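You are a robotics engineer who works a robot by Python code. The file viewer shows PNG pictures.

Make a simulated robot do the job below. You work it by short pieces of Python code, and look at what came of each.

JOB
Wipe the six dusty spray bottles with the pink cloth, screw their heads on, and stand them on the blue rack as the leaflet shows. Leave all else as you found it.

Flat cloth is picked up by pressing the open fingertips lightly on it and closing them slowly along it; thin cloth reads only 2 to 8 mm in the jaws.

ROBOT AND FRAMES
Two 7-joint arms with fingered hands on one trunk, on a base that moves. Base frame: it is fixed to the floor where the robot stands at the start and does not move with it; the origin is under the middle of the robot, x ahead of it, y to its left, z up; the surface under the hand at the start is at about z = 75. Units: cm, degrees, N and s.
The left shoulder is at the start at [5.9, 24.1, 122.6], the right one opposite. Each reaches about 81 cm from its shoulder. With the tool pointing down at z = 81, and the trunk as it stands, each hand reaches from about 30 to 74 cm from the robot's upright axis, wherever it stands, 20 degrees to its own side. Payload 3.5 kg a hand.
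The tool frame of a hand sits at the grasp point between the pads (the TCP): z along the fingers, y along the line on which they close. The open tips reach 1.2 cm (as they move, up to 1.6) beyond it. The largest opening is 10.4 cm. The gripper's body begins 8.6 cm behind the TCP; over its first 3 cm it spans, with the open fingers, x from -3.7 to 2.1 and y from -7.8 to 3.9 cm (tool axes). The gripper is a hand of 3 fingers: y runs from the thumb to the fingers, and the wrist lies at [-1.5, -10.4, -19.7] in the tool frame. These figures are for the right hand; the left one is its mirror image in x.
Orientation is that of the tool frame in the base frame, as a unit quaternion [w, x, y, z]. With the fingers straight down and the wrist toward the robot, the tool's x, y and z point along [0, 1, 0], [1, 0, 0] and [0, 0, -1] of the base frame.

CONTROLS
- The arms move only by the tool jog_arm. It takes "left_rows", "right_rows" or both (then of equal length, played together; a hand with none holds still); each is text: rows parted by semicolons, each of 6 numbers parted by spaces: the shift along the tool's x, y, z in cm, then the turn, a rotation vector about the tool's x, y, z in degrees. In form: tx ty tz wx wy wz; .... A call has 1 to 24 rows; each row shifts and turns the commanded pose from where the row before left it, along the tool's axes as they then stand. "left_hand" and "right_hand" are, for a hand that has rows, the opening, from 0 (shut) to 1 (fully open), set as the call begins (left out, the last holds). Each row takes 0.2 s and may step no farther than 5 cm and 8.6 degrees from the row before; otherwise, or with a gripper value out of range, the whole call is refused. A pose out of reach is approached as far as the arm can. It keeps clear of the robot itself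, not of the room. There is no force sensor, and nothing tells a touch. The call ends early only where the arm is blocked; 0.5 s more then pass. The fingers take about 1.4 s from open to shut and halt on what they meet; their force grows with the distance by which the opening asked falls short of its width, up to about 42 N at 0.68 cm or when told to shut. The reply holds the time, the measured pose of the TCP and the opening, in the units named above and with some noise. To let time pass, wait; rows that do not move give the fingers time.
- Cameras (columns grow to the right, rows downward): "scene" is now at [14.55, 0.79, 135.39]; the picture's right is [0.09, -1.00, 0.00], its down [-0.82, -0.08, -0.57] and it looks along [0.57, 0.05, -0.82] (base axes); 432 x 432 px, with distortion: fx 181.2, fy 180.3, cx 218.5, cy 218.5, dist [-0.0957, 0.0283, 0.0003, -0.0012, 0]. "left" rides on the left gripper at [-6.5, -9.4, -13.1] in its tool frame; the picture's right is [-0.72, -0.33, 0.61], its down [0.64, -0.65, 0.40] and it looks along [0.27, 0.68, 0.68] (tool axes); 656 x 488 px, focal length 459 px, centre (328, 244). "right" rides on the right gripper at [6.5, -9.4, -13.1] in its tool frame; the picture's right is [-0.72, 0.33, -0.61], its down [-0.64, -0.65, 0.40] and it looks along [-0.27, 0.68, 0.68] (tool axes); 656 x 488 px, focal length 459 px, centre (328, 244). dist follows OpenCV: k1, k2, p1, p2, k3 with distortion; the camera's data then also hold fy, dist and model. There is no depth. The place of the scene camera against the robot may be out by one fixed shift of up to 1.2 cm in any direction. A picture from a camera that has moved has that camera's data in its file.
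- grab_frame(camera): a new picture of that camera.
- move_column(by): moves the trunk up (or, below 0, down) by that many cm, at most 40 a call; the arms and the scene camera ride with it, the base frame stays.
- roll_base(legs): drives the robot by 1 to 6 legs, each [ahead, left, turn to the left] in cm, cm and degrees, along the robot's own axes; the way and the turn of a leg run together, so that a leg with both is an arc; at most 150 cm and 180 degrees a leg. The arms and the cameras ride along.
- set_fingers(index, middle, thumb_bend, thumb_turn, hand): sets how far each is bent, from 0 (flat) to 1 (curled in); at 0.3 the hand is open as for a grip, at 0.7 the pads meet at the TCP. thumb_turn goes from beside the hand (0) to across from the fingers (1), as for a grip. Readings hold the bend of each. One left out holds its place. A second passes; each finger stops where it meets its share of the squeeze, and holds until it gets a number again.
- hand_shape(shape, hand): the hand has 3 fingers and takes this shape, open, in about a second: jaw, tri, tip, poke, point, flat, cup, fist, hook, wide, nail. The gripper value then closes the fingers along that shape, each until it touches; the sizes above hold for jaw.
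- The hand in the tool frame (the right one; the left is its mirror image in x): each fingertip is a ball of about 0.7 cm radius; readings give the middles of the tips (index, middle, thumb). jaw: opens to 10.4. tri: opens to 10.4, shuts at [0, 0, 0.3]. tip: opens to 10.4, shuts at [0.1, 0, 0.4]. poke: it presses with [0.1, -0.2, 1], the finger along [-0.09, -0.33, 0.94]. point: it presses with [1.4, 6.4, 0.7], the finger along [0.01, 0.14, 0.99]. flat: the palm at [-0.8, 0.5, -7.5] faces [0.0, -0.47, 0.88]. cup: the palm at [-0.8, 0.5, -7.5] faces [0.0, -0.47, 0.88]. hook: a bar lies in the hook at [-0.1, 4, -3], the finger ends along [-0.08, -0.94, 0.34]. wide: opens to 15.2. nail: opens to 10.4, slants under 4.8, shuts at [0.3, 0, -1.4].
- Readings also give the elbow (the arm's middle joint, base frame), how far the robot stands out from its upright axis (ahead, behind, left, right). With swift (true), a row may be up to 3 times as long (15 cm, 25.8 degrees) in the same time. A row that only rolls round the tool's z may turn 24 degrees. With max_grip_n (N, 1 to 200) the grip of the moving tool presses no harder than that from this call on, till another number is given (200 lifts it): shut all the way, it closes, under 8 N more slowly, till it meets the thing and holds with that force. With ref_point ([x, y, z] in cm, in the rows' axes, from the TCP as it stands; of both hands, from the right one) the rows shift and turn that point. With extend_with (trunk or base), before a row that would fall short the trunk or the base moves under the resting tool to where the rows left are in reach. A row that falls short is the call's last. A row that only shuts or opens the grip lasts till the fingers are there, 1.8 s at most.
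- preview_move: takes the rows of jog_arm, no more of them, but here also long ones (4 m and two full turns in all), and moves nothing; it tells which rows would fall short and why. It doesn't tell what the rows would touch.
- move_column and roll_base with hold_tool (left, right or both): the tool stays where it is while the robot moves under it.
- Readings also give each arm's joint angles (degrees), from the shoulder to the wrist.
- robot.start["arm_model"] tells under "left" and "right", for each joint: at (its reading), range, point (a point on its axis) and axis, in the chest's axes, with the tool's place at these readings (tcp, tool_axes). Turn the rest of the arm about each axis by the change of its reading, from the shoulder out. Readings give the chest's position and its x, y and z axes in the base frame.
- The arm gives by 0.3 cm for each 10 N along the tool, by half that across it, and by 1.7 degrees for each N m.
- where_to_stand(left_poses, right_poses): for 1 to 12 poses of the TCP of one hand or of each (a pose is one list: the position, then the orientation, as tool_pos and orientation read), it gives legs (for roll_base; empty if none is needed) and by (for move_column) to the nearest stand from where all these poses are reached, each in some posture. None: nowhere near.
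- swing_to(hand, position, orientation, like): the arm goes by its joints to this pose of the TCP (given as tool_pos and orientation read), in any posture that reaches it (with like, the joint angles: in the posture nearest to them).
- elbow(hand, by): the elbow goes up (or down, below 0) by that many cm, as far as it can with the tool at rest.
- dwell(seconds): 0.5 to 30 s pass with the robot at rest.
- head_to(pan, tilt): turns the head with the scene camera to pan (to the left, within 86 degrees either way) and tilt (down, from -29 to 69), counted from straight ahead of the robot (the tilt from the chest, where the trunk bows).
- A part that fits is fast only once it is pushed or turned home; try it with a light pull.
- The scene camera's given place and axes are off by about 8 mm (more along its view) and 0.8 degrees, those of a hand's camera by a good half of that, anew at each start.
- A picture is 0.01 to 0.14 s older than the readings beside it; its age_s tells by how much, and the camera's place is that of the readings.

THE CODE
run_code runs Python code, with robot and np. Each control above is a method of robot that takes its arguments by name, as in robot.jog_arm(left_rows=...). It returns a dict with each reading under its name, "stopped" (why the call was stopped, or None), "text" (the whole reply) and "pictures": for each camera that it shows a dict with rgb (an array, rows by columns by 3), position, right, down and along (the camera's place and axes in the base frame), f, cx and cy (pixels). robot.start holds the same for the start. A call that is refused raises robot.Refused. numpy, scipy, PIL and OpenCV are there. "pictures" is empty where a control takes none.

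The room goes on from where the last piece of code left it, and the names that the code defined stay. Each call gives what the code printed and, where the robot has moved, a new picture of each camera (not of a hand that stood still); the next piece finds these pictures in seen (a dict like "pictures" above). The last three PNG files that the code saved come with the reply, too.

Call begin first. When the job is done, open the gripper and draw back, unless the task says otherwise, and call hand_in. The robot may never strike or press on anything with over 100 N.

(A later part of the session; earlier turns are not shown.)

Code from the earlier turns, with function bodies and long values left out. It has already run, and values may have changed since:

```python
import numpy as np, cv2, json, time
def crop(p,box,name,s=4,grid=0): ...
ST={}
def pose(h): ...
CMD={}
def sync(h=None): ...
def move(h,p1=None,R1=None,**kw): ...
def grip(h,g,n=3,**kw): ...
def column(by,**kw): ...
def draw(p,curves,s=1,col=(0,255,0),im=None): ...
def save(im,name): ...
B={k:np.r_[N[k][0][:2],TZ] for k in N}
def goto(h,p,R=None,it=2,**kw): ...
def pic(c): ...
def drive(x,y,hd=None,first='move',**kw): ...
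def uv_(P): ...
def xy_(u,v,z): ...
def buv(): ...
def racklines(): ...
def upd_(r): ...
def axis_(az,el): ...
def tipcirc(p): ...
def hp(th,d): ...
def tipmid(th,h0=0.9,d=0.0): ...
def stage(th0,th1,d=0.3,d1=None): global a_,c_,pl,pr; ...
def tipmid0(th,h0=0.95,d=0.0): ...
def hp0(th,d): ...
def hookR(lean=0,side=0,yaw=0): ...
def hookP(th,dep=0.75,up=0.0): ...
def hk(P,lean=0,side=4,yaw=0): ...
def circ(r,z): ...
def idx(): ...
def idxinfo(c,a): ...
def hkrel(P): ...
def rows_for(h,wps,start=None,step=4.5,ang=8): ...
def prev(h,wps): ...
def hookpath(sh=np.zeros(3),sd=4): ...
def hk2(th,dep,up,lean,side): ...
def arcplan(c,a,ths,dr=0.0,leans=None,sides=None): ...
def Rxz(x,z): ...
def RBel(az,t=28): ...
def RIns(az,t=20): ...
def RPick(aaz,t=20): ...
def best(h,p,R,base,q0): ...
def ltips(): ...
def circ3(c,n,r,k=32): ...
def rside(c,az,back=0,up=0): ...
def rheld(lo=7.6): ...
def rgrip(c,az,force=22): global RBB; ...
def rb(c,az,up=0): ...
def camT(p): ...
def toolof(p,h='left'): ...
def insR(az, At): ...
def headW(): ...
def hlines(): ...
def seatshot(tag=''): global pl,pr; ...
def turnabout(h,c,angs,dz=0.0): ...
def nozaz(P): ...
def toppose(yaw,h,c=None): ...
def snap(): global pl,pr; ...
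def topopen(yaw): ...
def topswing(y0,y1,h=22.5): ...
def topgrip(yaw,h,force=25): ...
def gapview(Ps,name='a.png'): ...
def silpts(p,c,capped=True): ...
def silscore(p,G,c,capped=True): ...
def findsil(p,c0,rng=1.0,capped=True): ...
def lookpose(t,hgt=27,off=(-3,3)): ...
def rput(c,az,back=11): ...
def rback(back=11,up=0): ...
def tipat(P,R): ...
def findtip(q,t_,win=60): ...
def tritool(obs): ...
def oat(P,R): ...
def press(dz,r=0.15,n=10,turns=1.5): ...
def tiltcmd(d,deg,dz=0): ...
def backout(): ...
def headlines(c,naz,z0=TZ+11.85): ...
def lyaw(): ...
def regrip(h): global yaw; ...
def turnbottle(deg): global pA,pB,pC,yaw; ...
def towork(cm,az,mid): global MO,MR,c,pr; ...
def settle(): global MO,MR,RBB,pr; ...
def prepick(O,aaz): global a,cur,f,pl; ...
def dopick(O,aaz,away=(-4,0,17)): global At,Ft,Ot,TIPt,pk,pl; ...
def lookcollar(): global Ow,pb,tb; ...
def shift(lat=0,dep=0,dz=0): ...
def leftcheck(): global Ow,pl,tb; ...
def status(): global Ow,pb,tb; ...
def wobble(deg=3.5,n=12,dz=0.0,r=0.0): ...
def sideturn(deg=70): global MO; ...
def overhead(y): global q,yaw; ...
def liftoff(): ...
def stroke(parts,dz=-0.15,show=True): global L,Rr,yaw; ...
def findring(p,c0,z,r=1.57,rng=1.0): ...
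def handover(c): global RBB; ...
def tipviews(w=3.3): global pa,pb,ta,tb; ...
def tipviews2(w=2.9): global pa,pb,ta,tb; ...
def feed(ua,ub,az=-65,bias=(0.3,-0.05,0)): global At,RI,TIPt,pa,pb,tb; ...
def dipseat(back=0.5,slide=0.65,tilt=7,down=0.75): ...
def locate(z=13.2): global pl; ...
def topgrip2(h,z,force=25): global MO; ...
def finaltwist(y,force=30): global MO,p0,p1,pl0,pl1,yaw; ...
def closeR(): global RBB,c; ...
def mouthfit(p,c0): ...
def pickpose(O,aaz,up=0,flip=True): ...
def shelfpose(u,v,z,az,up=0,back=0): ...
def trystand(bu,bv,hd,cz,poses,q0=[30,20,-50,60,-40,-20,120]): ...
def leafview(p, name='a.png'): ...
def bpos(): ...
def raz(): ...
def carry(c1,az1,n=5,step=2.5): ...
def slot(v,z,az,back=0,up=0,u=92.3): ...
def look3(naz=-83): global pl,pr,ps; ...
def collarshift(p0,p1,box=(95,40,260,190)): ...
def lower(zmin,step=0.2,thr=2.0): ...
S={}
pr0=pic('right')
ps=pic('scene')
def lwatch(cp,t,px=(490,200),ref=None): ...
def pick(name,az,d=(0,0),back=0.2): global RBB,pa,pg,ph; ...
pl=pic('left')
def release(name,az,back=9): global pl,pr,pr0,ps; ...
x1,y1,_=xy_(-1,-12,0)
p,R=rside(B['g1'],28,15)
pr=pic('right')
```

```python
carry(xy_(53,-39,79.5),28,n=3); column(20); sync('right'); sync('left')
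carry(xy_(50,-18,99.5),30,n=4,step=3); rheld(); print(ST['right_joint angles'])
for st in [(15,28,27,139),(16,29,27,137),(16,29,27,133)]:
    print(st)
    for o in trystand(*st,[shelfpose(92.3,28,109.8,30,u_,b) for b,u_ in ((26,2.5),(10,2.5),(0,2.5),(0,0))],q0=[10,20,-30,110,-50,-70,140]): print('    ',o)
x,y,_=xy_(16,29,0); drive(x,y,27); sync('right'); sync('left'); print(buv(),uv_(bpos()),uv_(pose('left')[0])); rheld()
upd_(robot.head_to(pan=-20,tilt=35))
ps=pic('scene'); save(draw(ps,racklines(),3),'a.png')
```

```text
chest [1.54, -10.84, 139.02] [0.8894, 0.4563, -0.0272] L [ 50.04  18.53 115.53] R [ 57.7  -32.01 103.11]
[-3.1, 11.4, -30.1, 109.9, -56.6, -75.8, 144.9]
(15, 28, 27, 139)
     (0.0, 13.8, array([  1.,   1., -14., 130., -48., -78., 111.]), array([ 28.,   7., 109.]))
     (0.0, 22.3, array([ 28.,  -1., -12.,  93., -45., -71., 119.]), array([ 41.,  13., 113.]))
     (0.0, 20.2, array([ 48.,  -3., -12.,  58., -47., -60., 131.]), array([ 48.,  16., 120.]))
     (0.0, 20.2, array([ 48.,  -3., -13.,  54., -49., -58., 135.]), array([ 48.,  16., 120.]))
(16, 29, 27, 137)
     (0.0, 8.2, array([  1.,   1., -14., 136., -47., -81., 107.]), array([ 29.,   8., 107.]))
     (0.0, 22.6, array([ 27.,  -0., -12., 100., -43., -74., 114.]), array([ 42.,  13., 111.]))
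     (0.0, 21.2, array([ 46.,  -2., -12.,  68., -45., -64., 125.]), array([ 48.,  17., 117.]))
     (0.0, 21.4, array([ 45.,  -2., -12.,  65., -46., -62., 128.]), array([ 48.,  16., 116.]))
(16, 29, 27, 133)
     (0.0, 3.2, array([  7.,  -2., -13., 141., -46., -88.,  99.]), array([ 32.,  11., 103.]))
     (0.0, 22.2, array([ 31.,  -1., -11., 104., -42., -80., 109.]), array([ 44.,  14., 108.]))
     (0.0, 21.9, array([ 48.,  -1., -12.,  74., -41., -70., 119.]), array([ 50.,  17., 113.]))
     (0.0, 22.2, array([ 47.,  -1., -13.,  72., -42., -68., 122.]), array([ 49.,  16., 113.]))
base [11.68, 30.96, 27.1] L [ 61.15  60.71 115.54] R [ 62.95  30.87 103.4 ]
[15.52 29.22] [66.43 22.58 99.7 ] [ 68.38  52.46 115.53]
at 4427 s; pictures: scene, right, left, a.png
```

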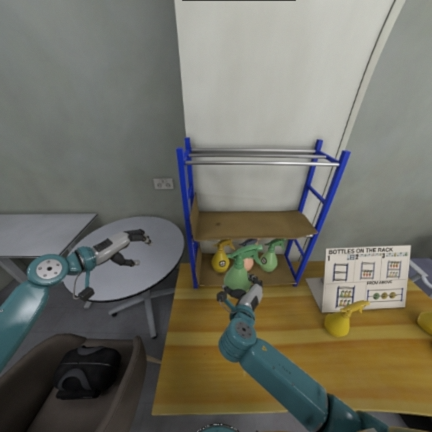

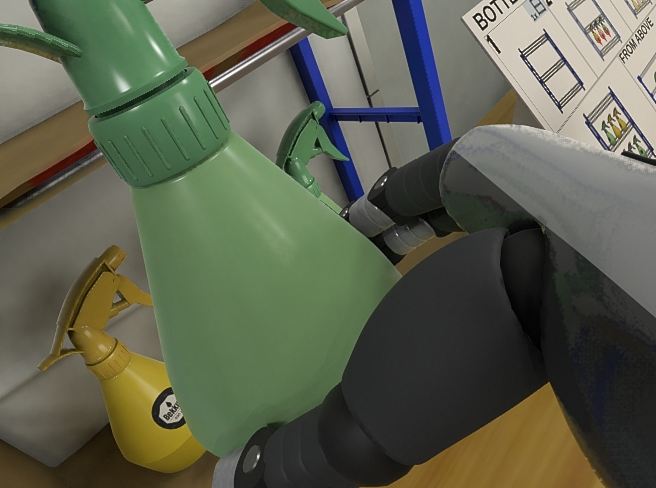

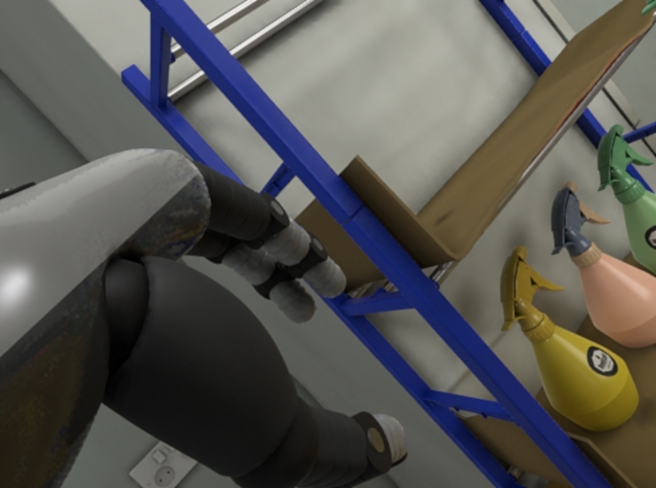

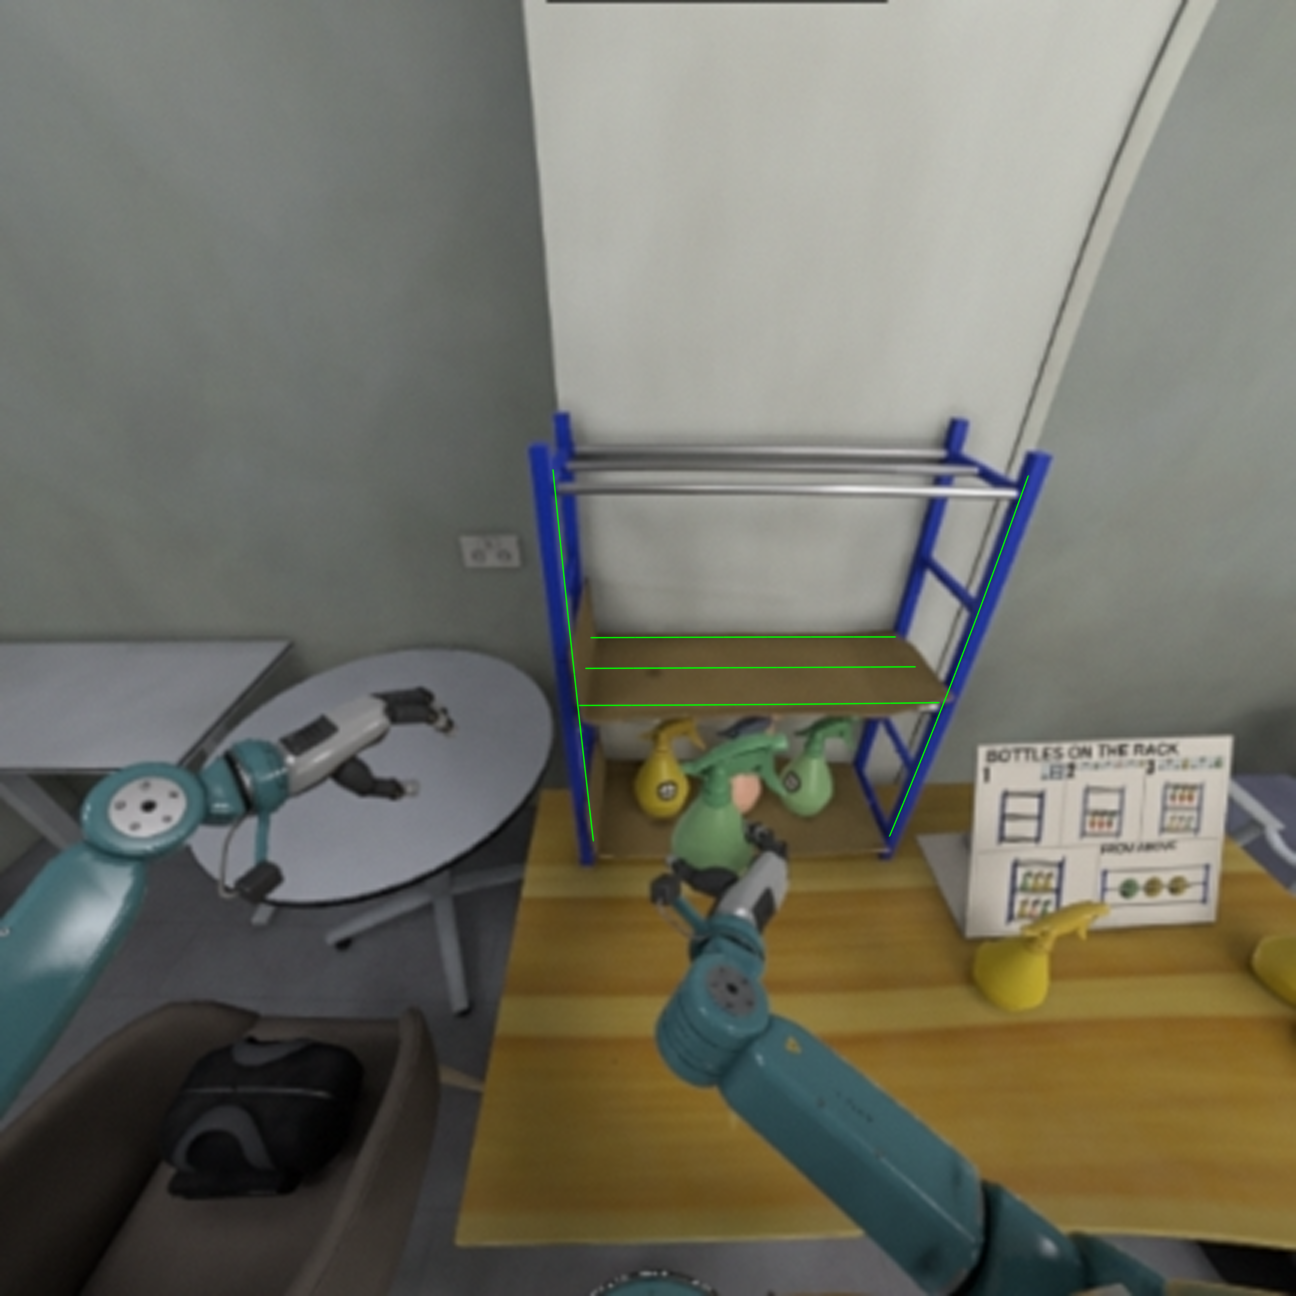

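```python
column(2); sync('right'); sync('left')
carry(xy_(70,19,113),30,n=4,step=2); rheld()
lwatch((52,52,123),(87,22,117))
carry(slot(28,110,30,18,3),30,n=2,step=1.5); rheld(); print(uv_(bpos()),ST['right_joint angles'])
look3(-83)
```

```text
chest [12.53, 31.59, 141.0] [0.891, 0.4535, -0.022] L [ 61.2   60.96 117.41] R [ 63.03  30.85 105.3 ]
left at [ 68.55  47.29 120.54] [36.0, 13.4, -27.9, 88.3, 74.7, -41.1, -41.1]
[ 75.55  21.24 113.1 ] [14.6, 12.5, -21.1, 113.6, -39.8, -82.1, 124.7]
at 4434 s; pictures: scene, right, left, a.png
```

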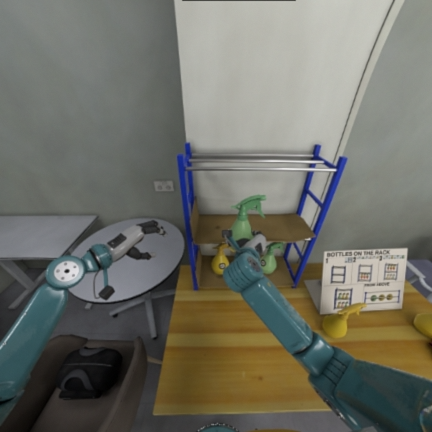

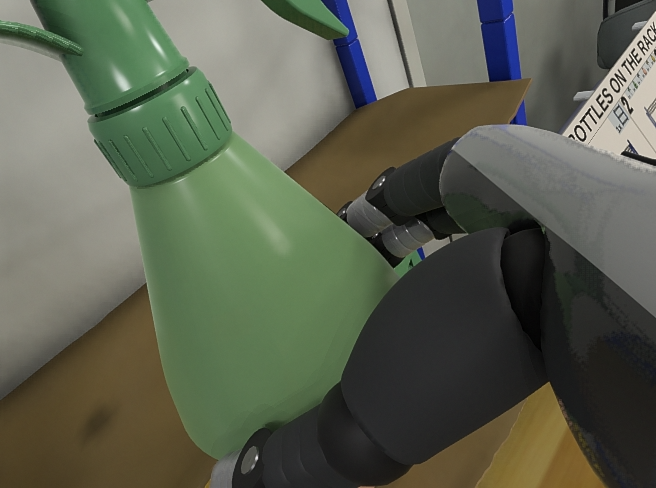

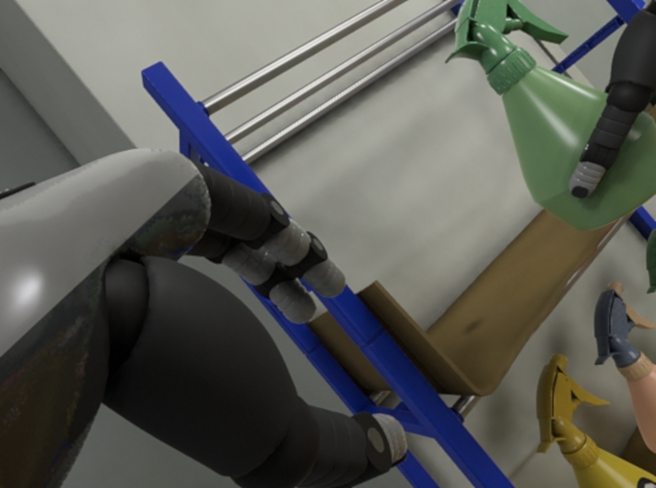

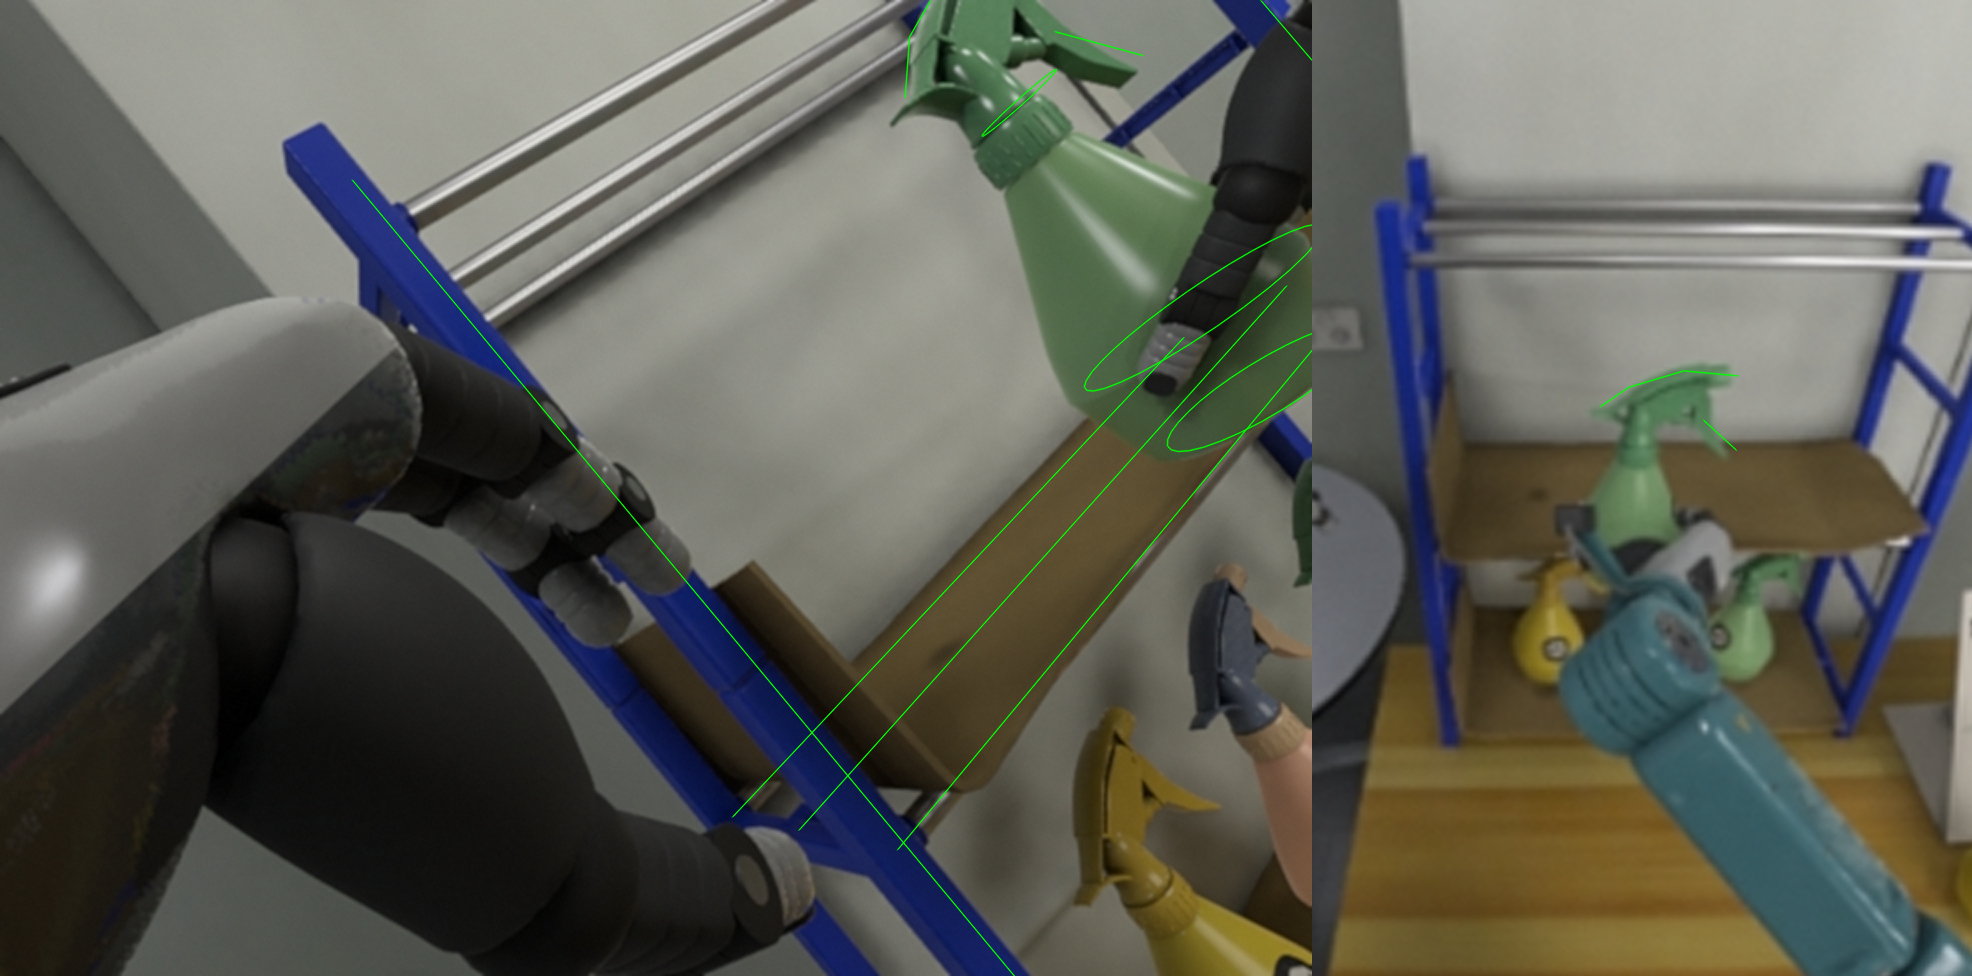

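```python
carry(slot(27.8,110,30,7,2.5),30,n=4,step=1.5); rheld(); print(uv_(bpos()))
look3(-83)
```

```text
[ 85.73  25.07 112.54]
at 4436 s; pictures: scene, right, a.png
```

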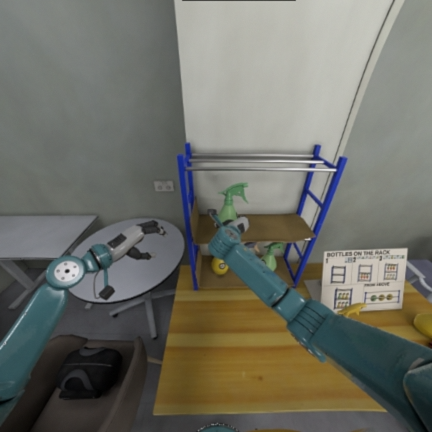

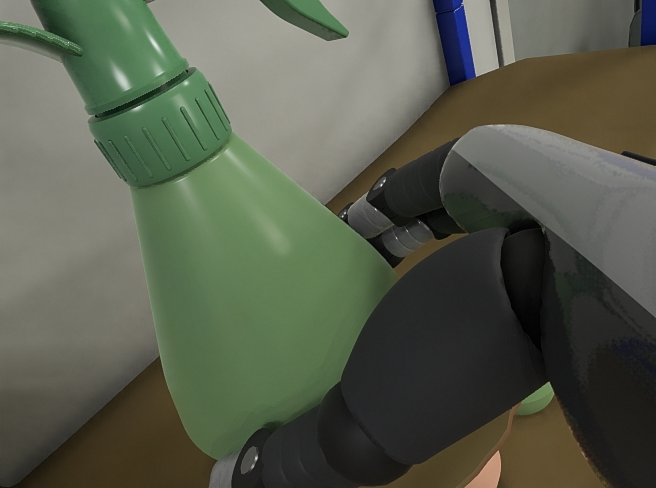

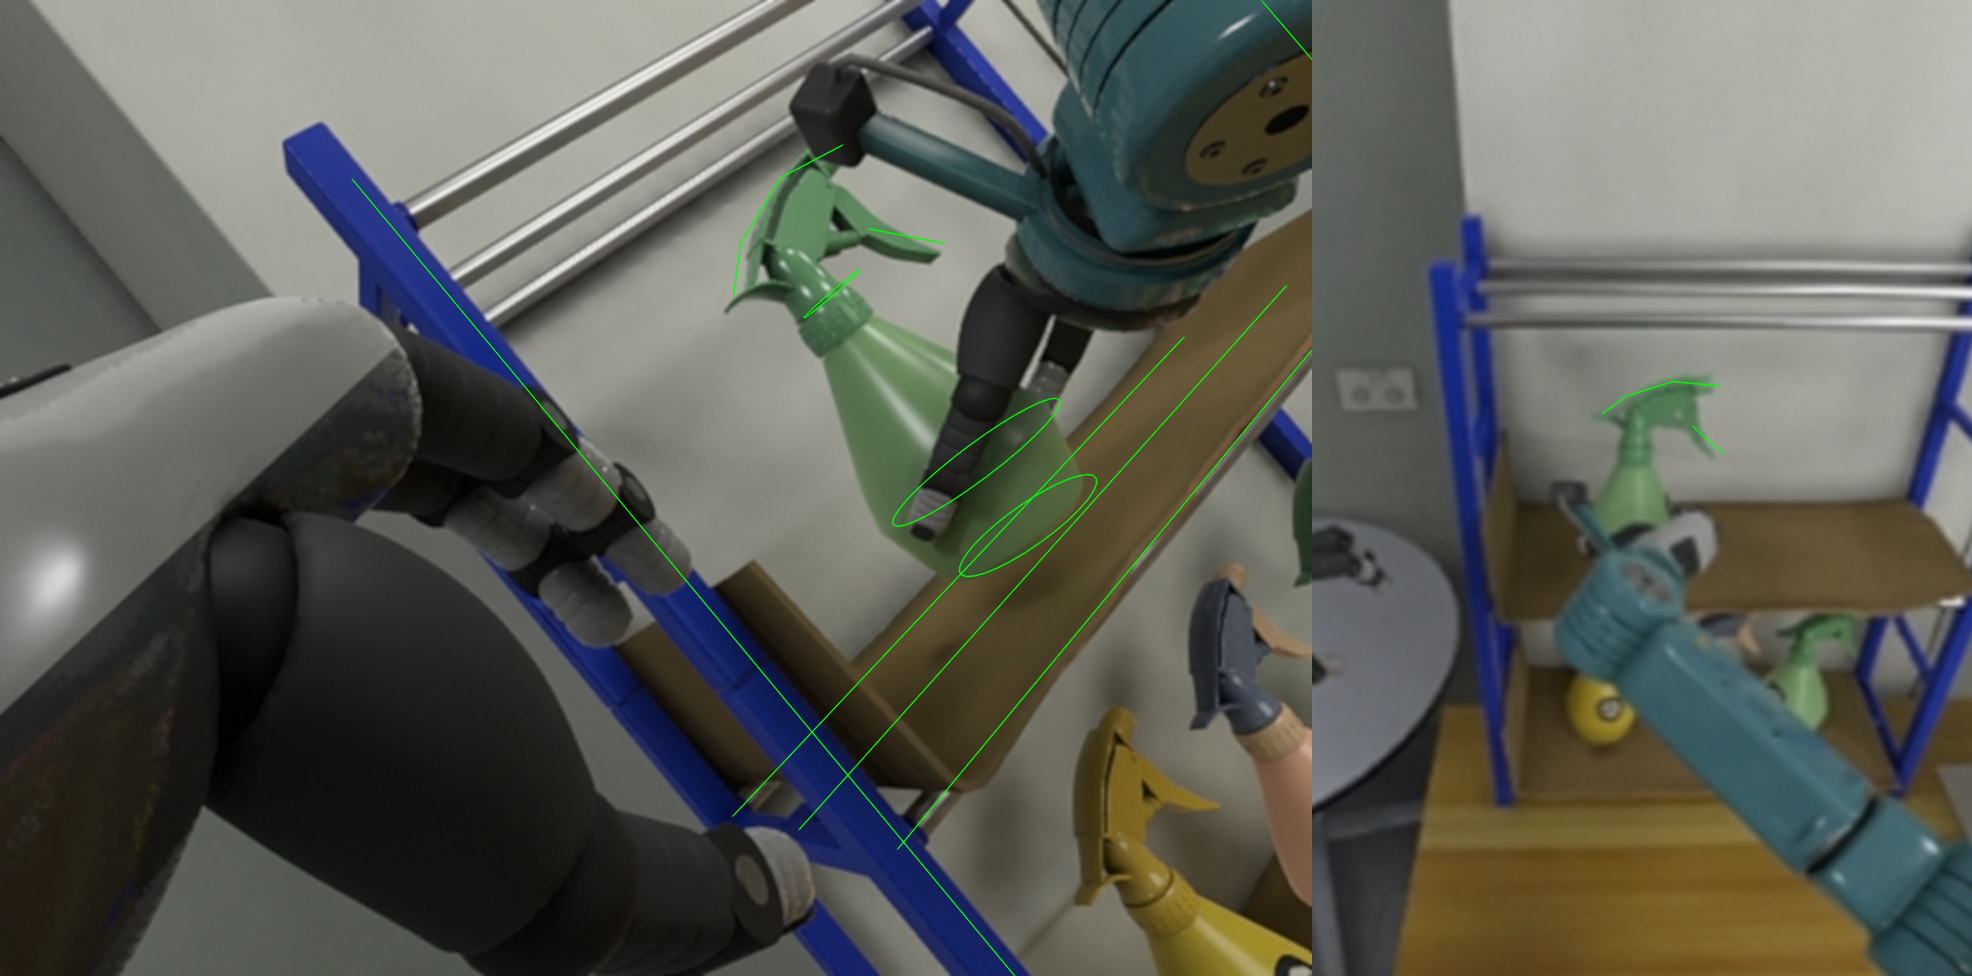

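```python
tg=xy_(92.4,27.8,109.7)
carry(tg+[0,0,1.9],30,n=4,step=1.2); sync('right')
goto('right',*rb(tg,30,1.2),it=1,step=0.6); sync('right')
pl0=pic('left')
lower(108.9,thr=4)
look3(-83)
```

```text
right goto [ 88.13  39.29 114.61] err [ 0.02 -0.03 -0.1 ] 0.4 q [47.2, 5.7, -27.1, 56.0, -37.3, -62.2, 141.3]
110.59 [ 92.25  27.91 110.72] [ 0.1 -0.1] 0.99 8.13
110.39 [ 92.18  27.77 110.53] [-0.  0.] 1.0 8.13
110.19 [ 92.24  27.82 110.14] [-0.  0.] 1.0 8.13
109.99 [ 92.3   27.84 110.19] [-0.  0.] 1.0 8.13
109.79 [ 92.27  27.73 109.85] [ 0. -0.] 1.0 8.13
109.59 [ 92.28  27.76 109.66] [ 0. -0.] 1.0 8.13
109.39 [ 92.32  27.66 109.46] [ 3.9 -5.9] 0.94 8.12
at 4446 s; pictures: scene, right, a.png
```

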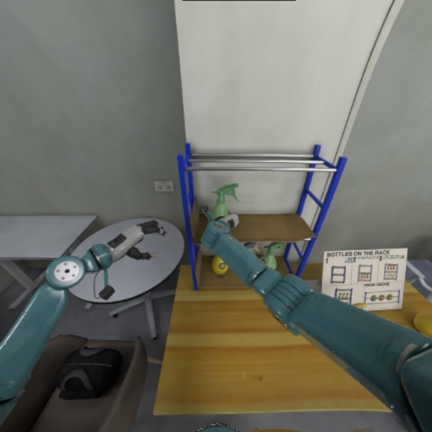

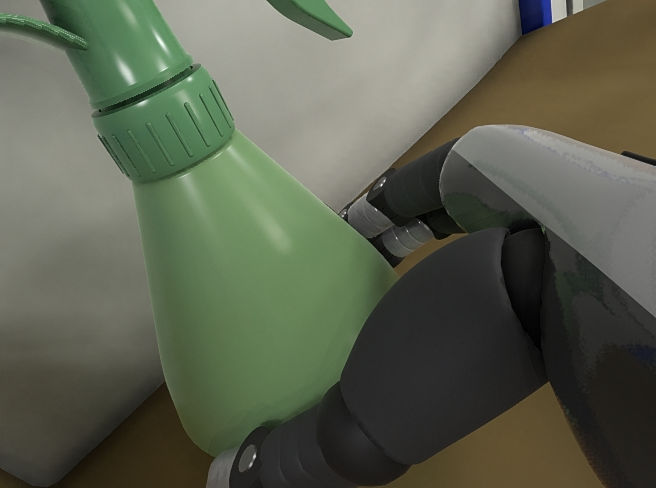

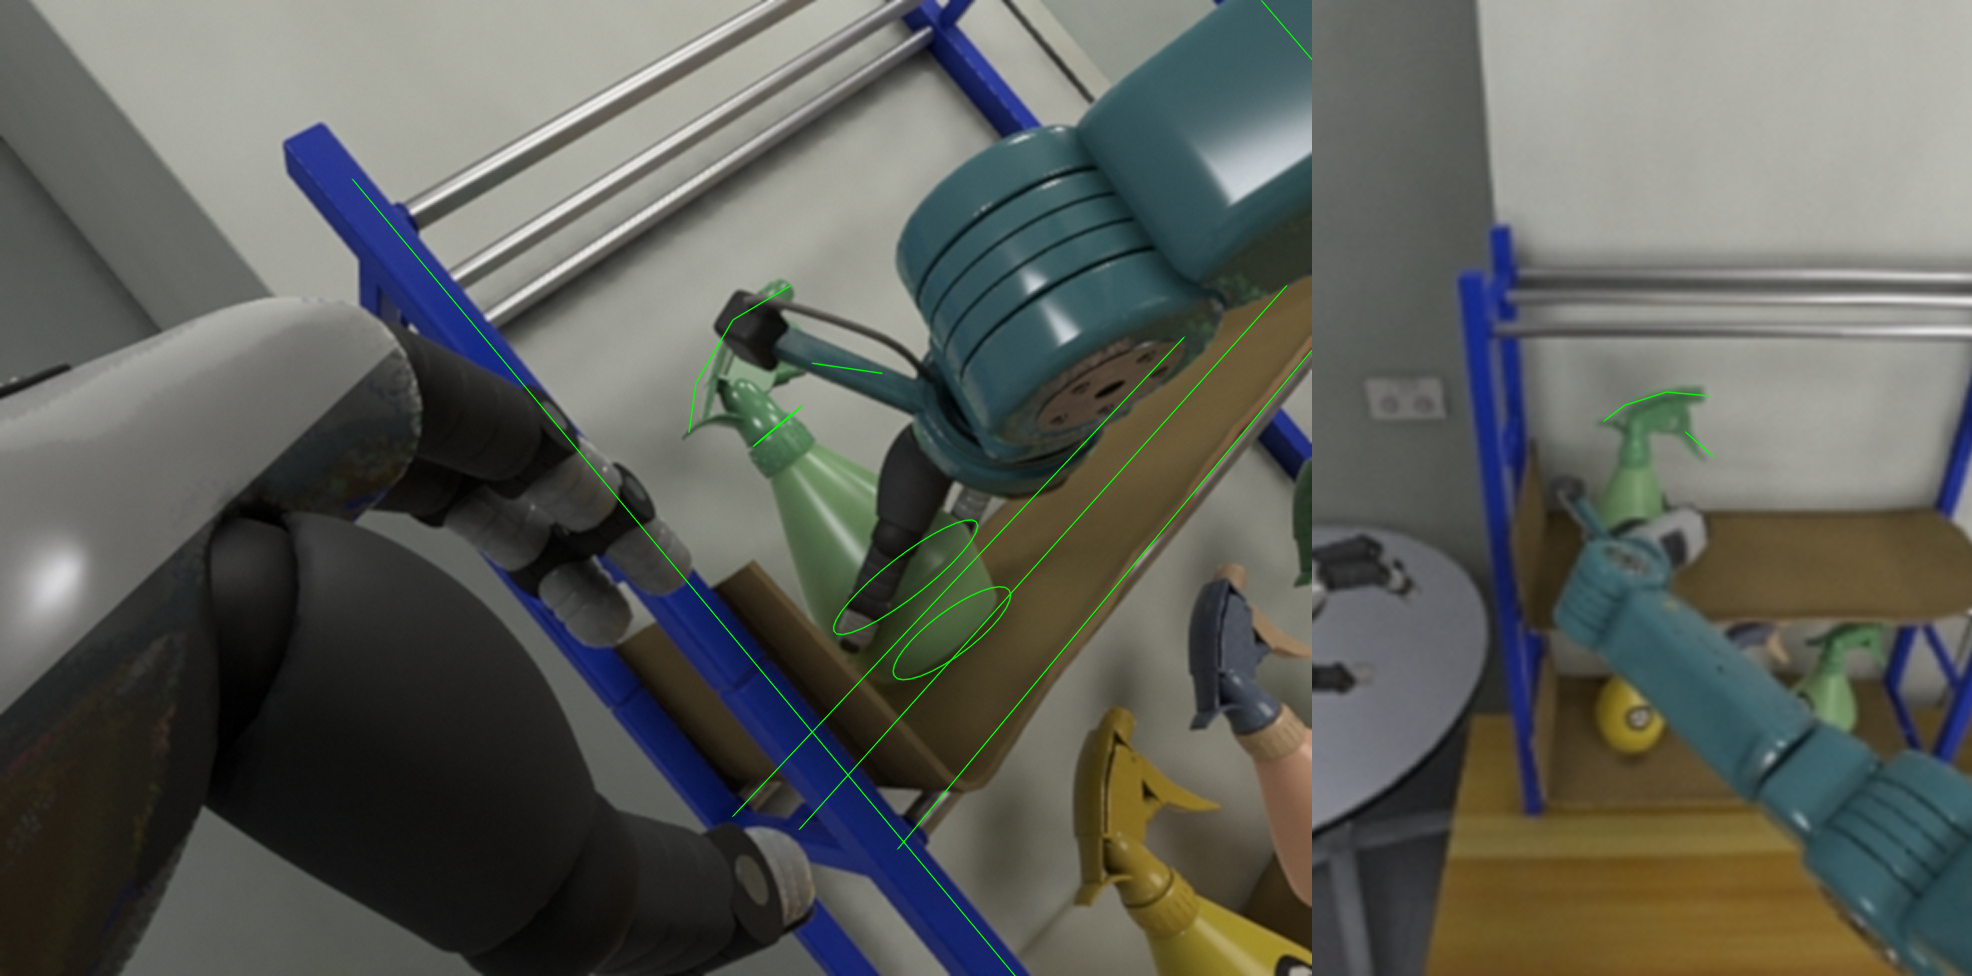

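```python
release('g1',30,11)
```

```text
[ 92.29  27.7  109.41]
right gap 9.72 tips [[0.68, 5.83, 0.23], [-1.18, 5.87, 0.44], [0.06, -5.95, 0.1]] bend [0.3, 0.3, 0.35, 0.97]
right gap 9.72 tips [[0.68, 5.83, 0.23], [-1.18, 5.87, 0.44], [0.06, -5.95, 0.1]] bend [0.3, 0.3, 0.35, 0.97]
right gap 9.72 tips [[0.68, 5.83, 0.23], [-1.18, 5.87, 0.44], [0.06, -5.95, 0.1]] bend [0.3, 0.3, 0.35, 0.97]
right gap 9.72 tips [[0.68, 5.83, 0.23], [-1.18, 5.87, 0.44], [0.06, -5.95, 0.1]] bend [0.3, 0.3, 0.35, 0.97]
at 4463 s; pictures: scene, right, a.png, b.png
```

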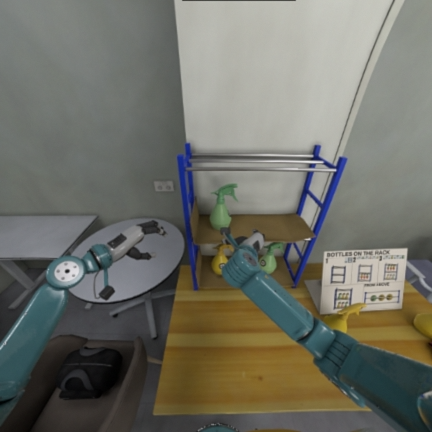

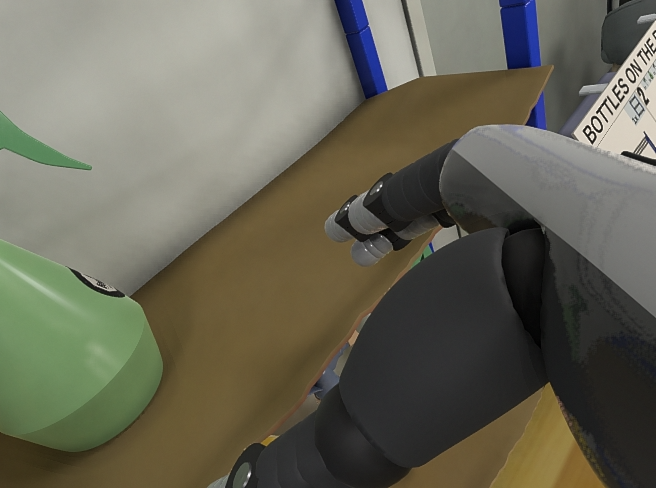

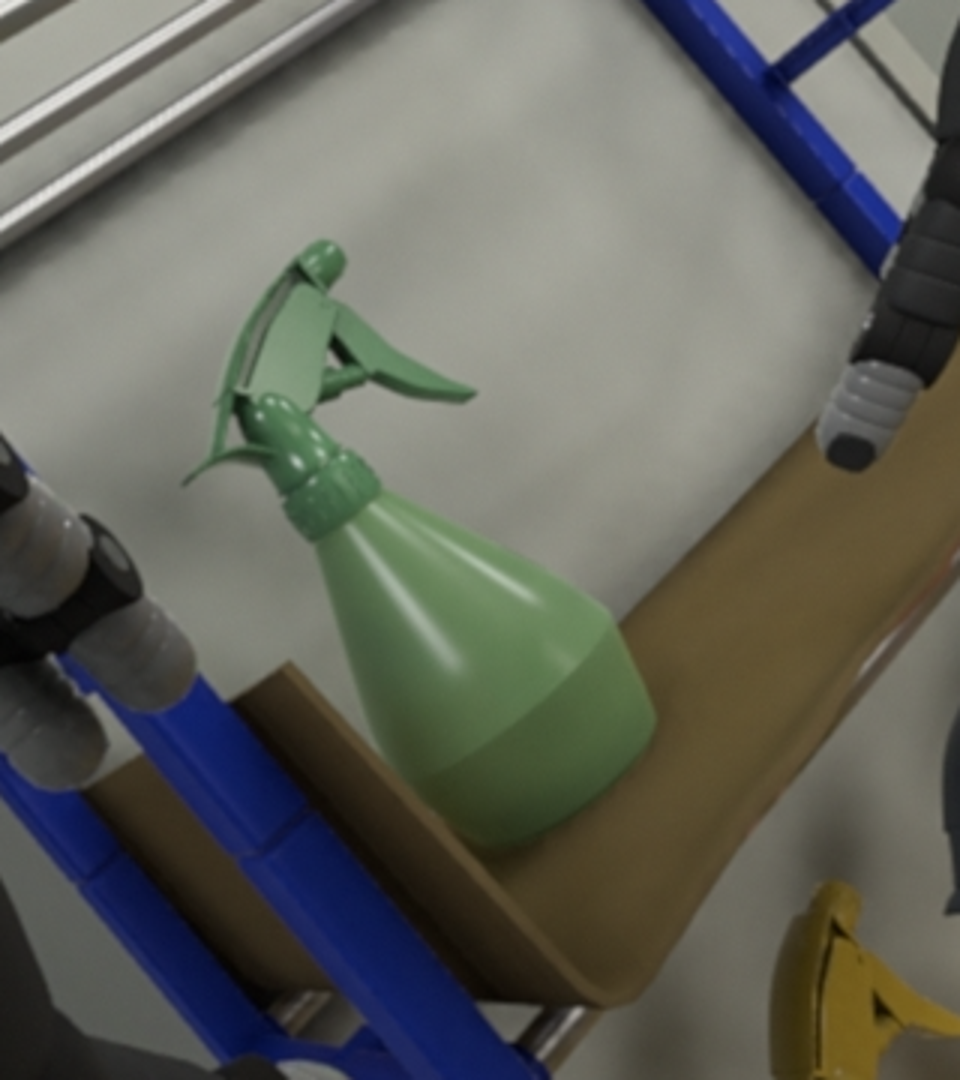

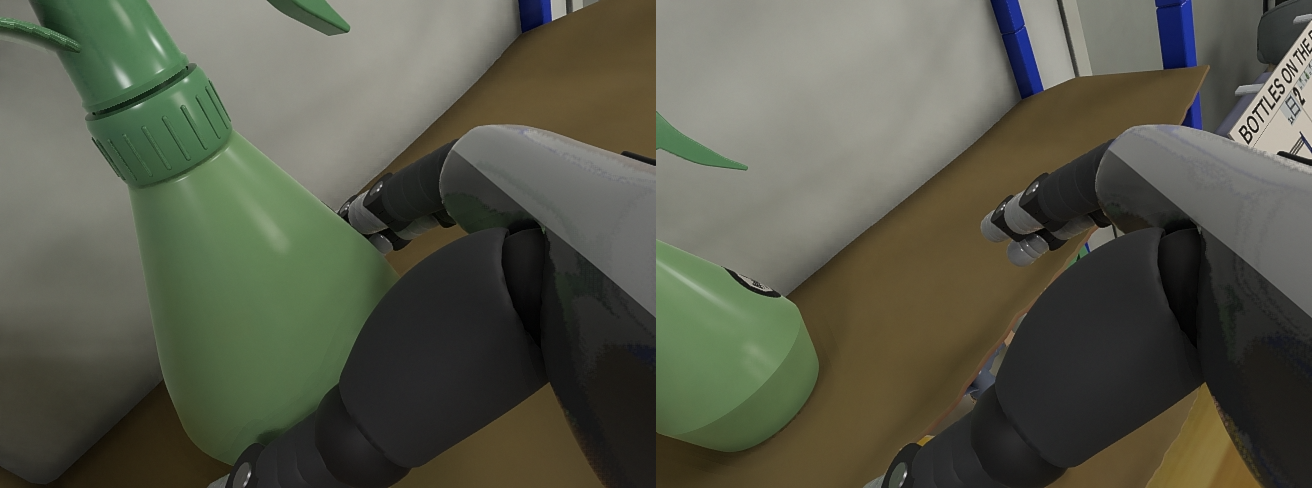

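```python
move('right',xy_(70,18,112),RBel(28),step=3,quiet=True); move('right',xy_(63,14,108),RBel(28),step=3,quiet=True); print(ST['right_joint angles'])
x1,y1,_=xy_(0,29,0); drive(x1,y1,27)
x1,y1,_=xy_(0,0,0); drive(x1,y1,27); sync('right'); sync('left'); print(buv(),uv_(pose('right')[0]),uv_(pose('left')[0]))
upd_(robot.head_to(pan=-20,tilt=45))
column(-20); sync('right'); sync('left')
move('right',*rside(B['y2'],28,14),step=2.5,quiet=True); sync('right')
goto('right',*rside(B['y2'],28,9),it=1,step=1.5)
pr=pic('right'); save(draw(pr,headlines(B['y2'],-85),2),'a.png')
```

```text
[-12.9, 27.7, -28.0, 127.0, -49.1, -82.8, 148.5]
base [-3.34, 28.91, 27.3] L [ 46.51  53.63 120.77] R [ 45.01  19.98 108.12]
base [-0.02, 0.16, 27.0] L [ 49.73  24.6  120.66] R [ 48.28  -8.93 108.05]
[0.   0.16] [ 46.75 -15.   108.05] [ 52.45  18.07 120.67]
chest [3.43, 2.3, 121.26] [0.8851, 0.4493, -0.1213] L [ 49.83  24.47 100.66] R [48.21 -9.04 88.14]
right goto [ 56.94 -16.01  83.16] err [-0.01 -0.09  0.06] 0.5 q [-15.5, 28.8, -7.8, 115.6, -42.4, -59.0, 151.5]
at 4493 s; pictures: scene, right, left, a.png
```

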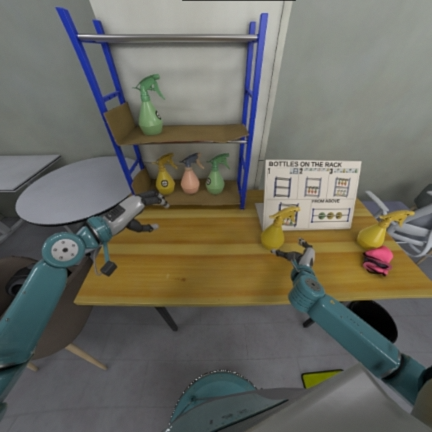

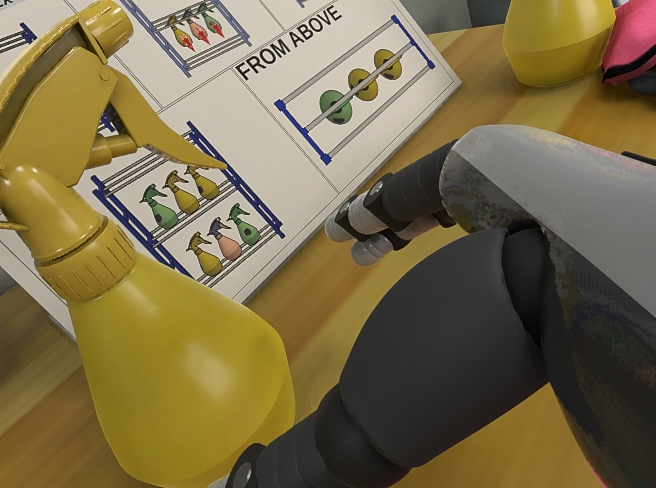

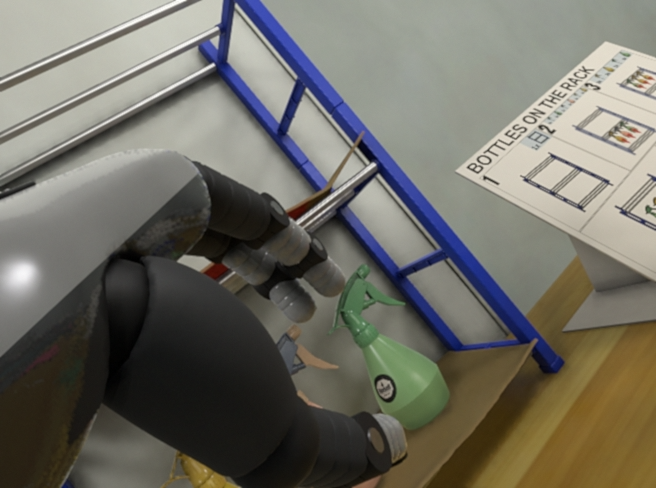

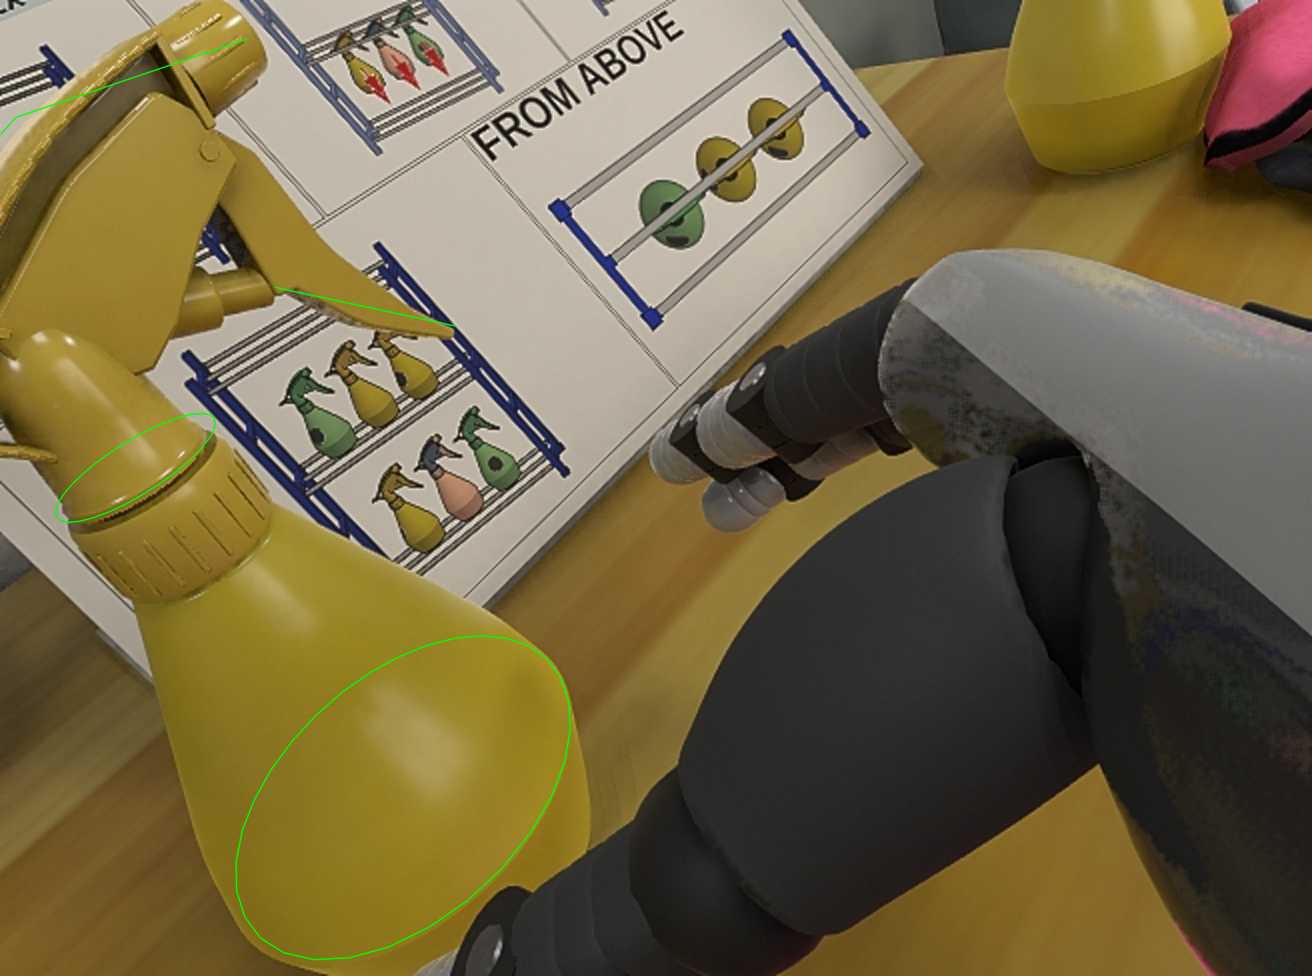

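```python
pick('y2',28,back=0.15)
carry(xy_(52,-16,79.5),28,n=3); column(20); sync('right'); sync('left')
carry(xy_(53,-7,106),29,n=4,step=2.5); rheld(); print(ST['right_joint angles'])
x,y,_=xy_(15.5,17,0); drive(x,y,27); sync('right'); sync('left'); print(buv(),uv_(bpos()),uv_(pose('left')[0])); rheld()
upd_(robot.head_to(pan=-20,tilt=35))
carry(xy_(71,9,112.8),29,n=3,step=2)
lwatch((52,42,123),(87,10,117))
carry(slot(15.7,109.6,29,17.5,3),29,n=2,step=1.5); rheld(); print(uv_(bpos()),ST['right_joint angles'])
look3(-83)
```

```text
right goto [ 63.86 -12.16  78.96] err [0.01 0.09 0.02] 0.4 q [1.5, 23.7, -13.1, 93.9, -46.0, -53.2, 154.8]
right gap 8.36 tips [[0.59, 4.92, 0.42], [-1.06, 4.81, 0.38], [-0.01, -4.76, 0.29]] bend [0.37, 0.39, 0.39, 0.99]
(array([-3.41,  0.01,  1.81]), array([ 0.88, -0.  , -0.47])) (array([ 0.9, -0.2]), 0.97)
chest [0.31, 0.67, 140.89] [0.8915, 0.4525, -0.0218] L [ 49.86  24.54 120.66] R [ 53.57  -9.36 103.09]
[2.4, 11.5, -27.5, 114.4, -50.7, -80.4, 136.4]
base [12.75, 18.76, 26.8] L [ 62.87  42.94 120.72] R [ 66.38  18.04 110.17]
[15.03 16.99] [ 68.12   9.44 106.31] [ 67.8   34.58 120.73]
left at [ 68.4   36.76 120.57] [40.4, 18.2, -32.3, 83.1, 87.4, -38.5, -47.8]
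[ 76.2    9.38 112.46] [17.7, 12.8, -22.7, 109.1, -39.1, -82.1, 127.3]
at 4523 s; pictures: scene, right, left, b.png, a.png
```

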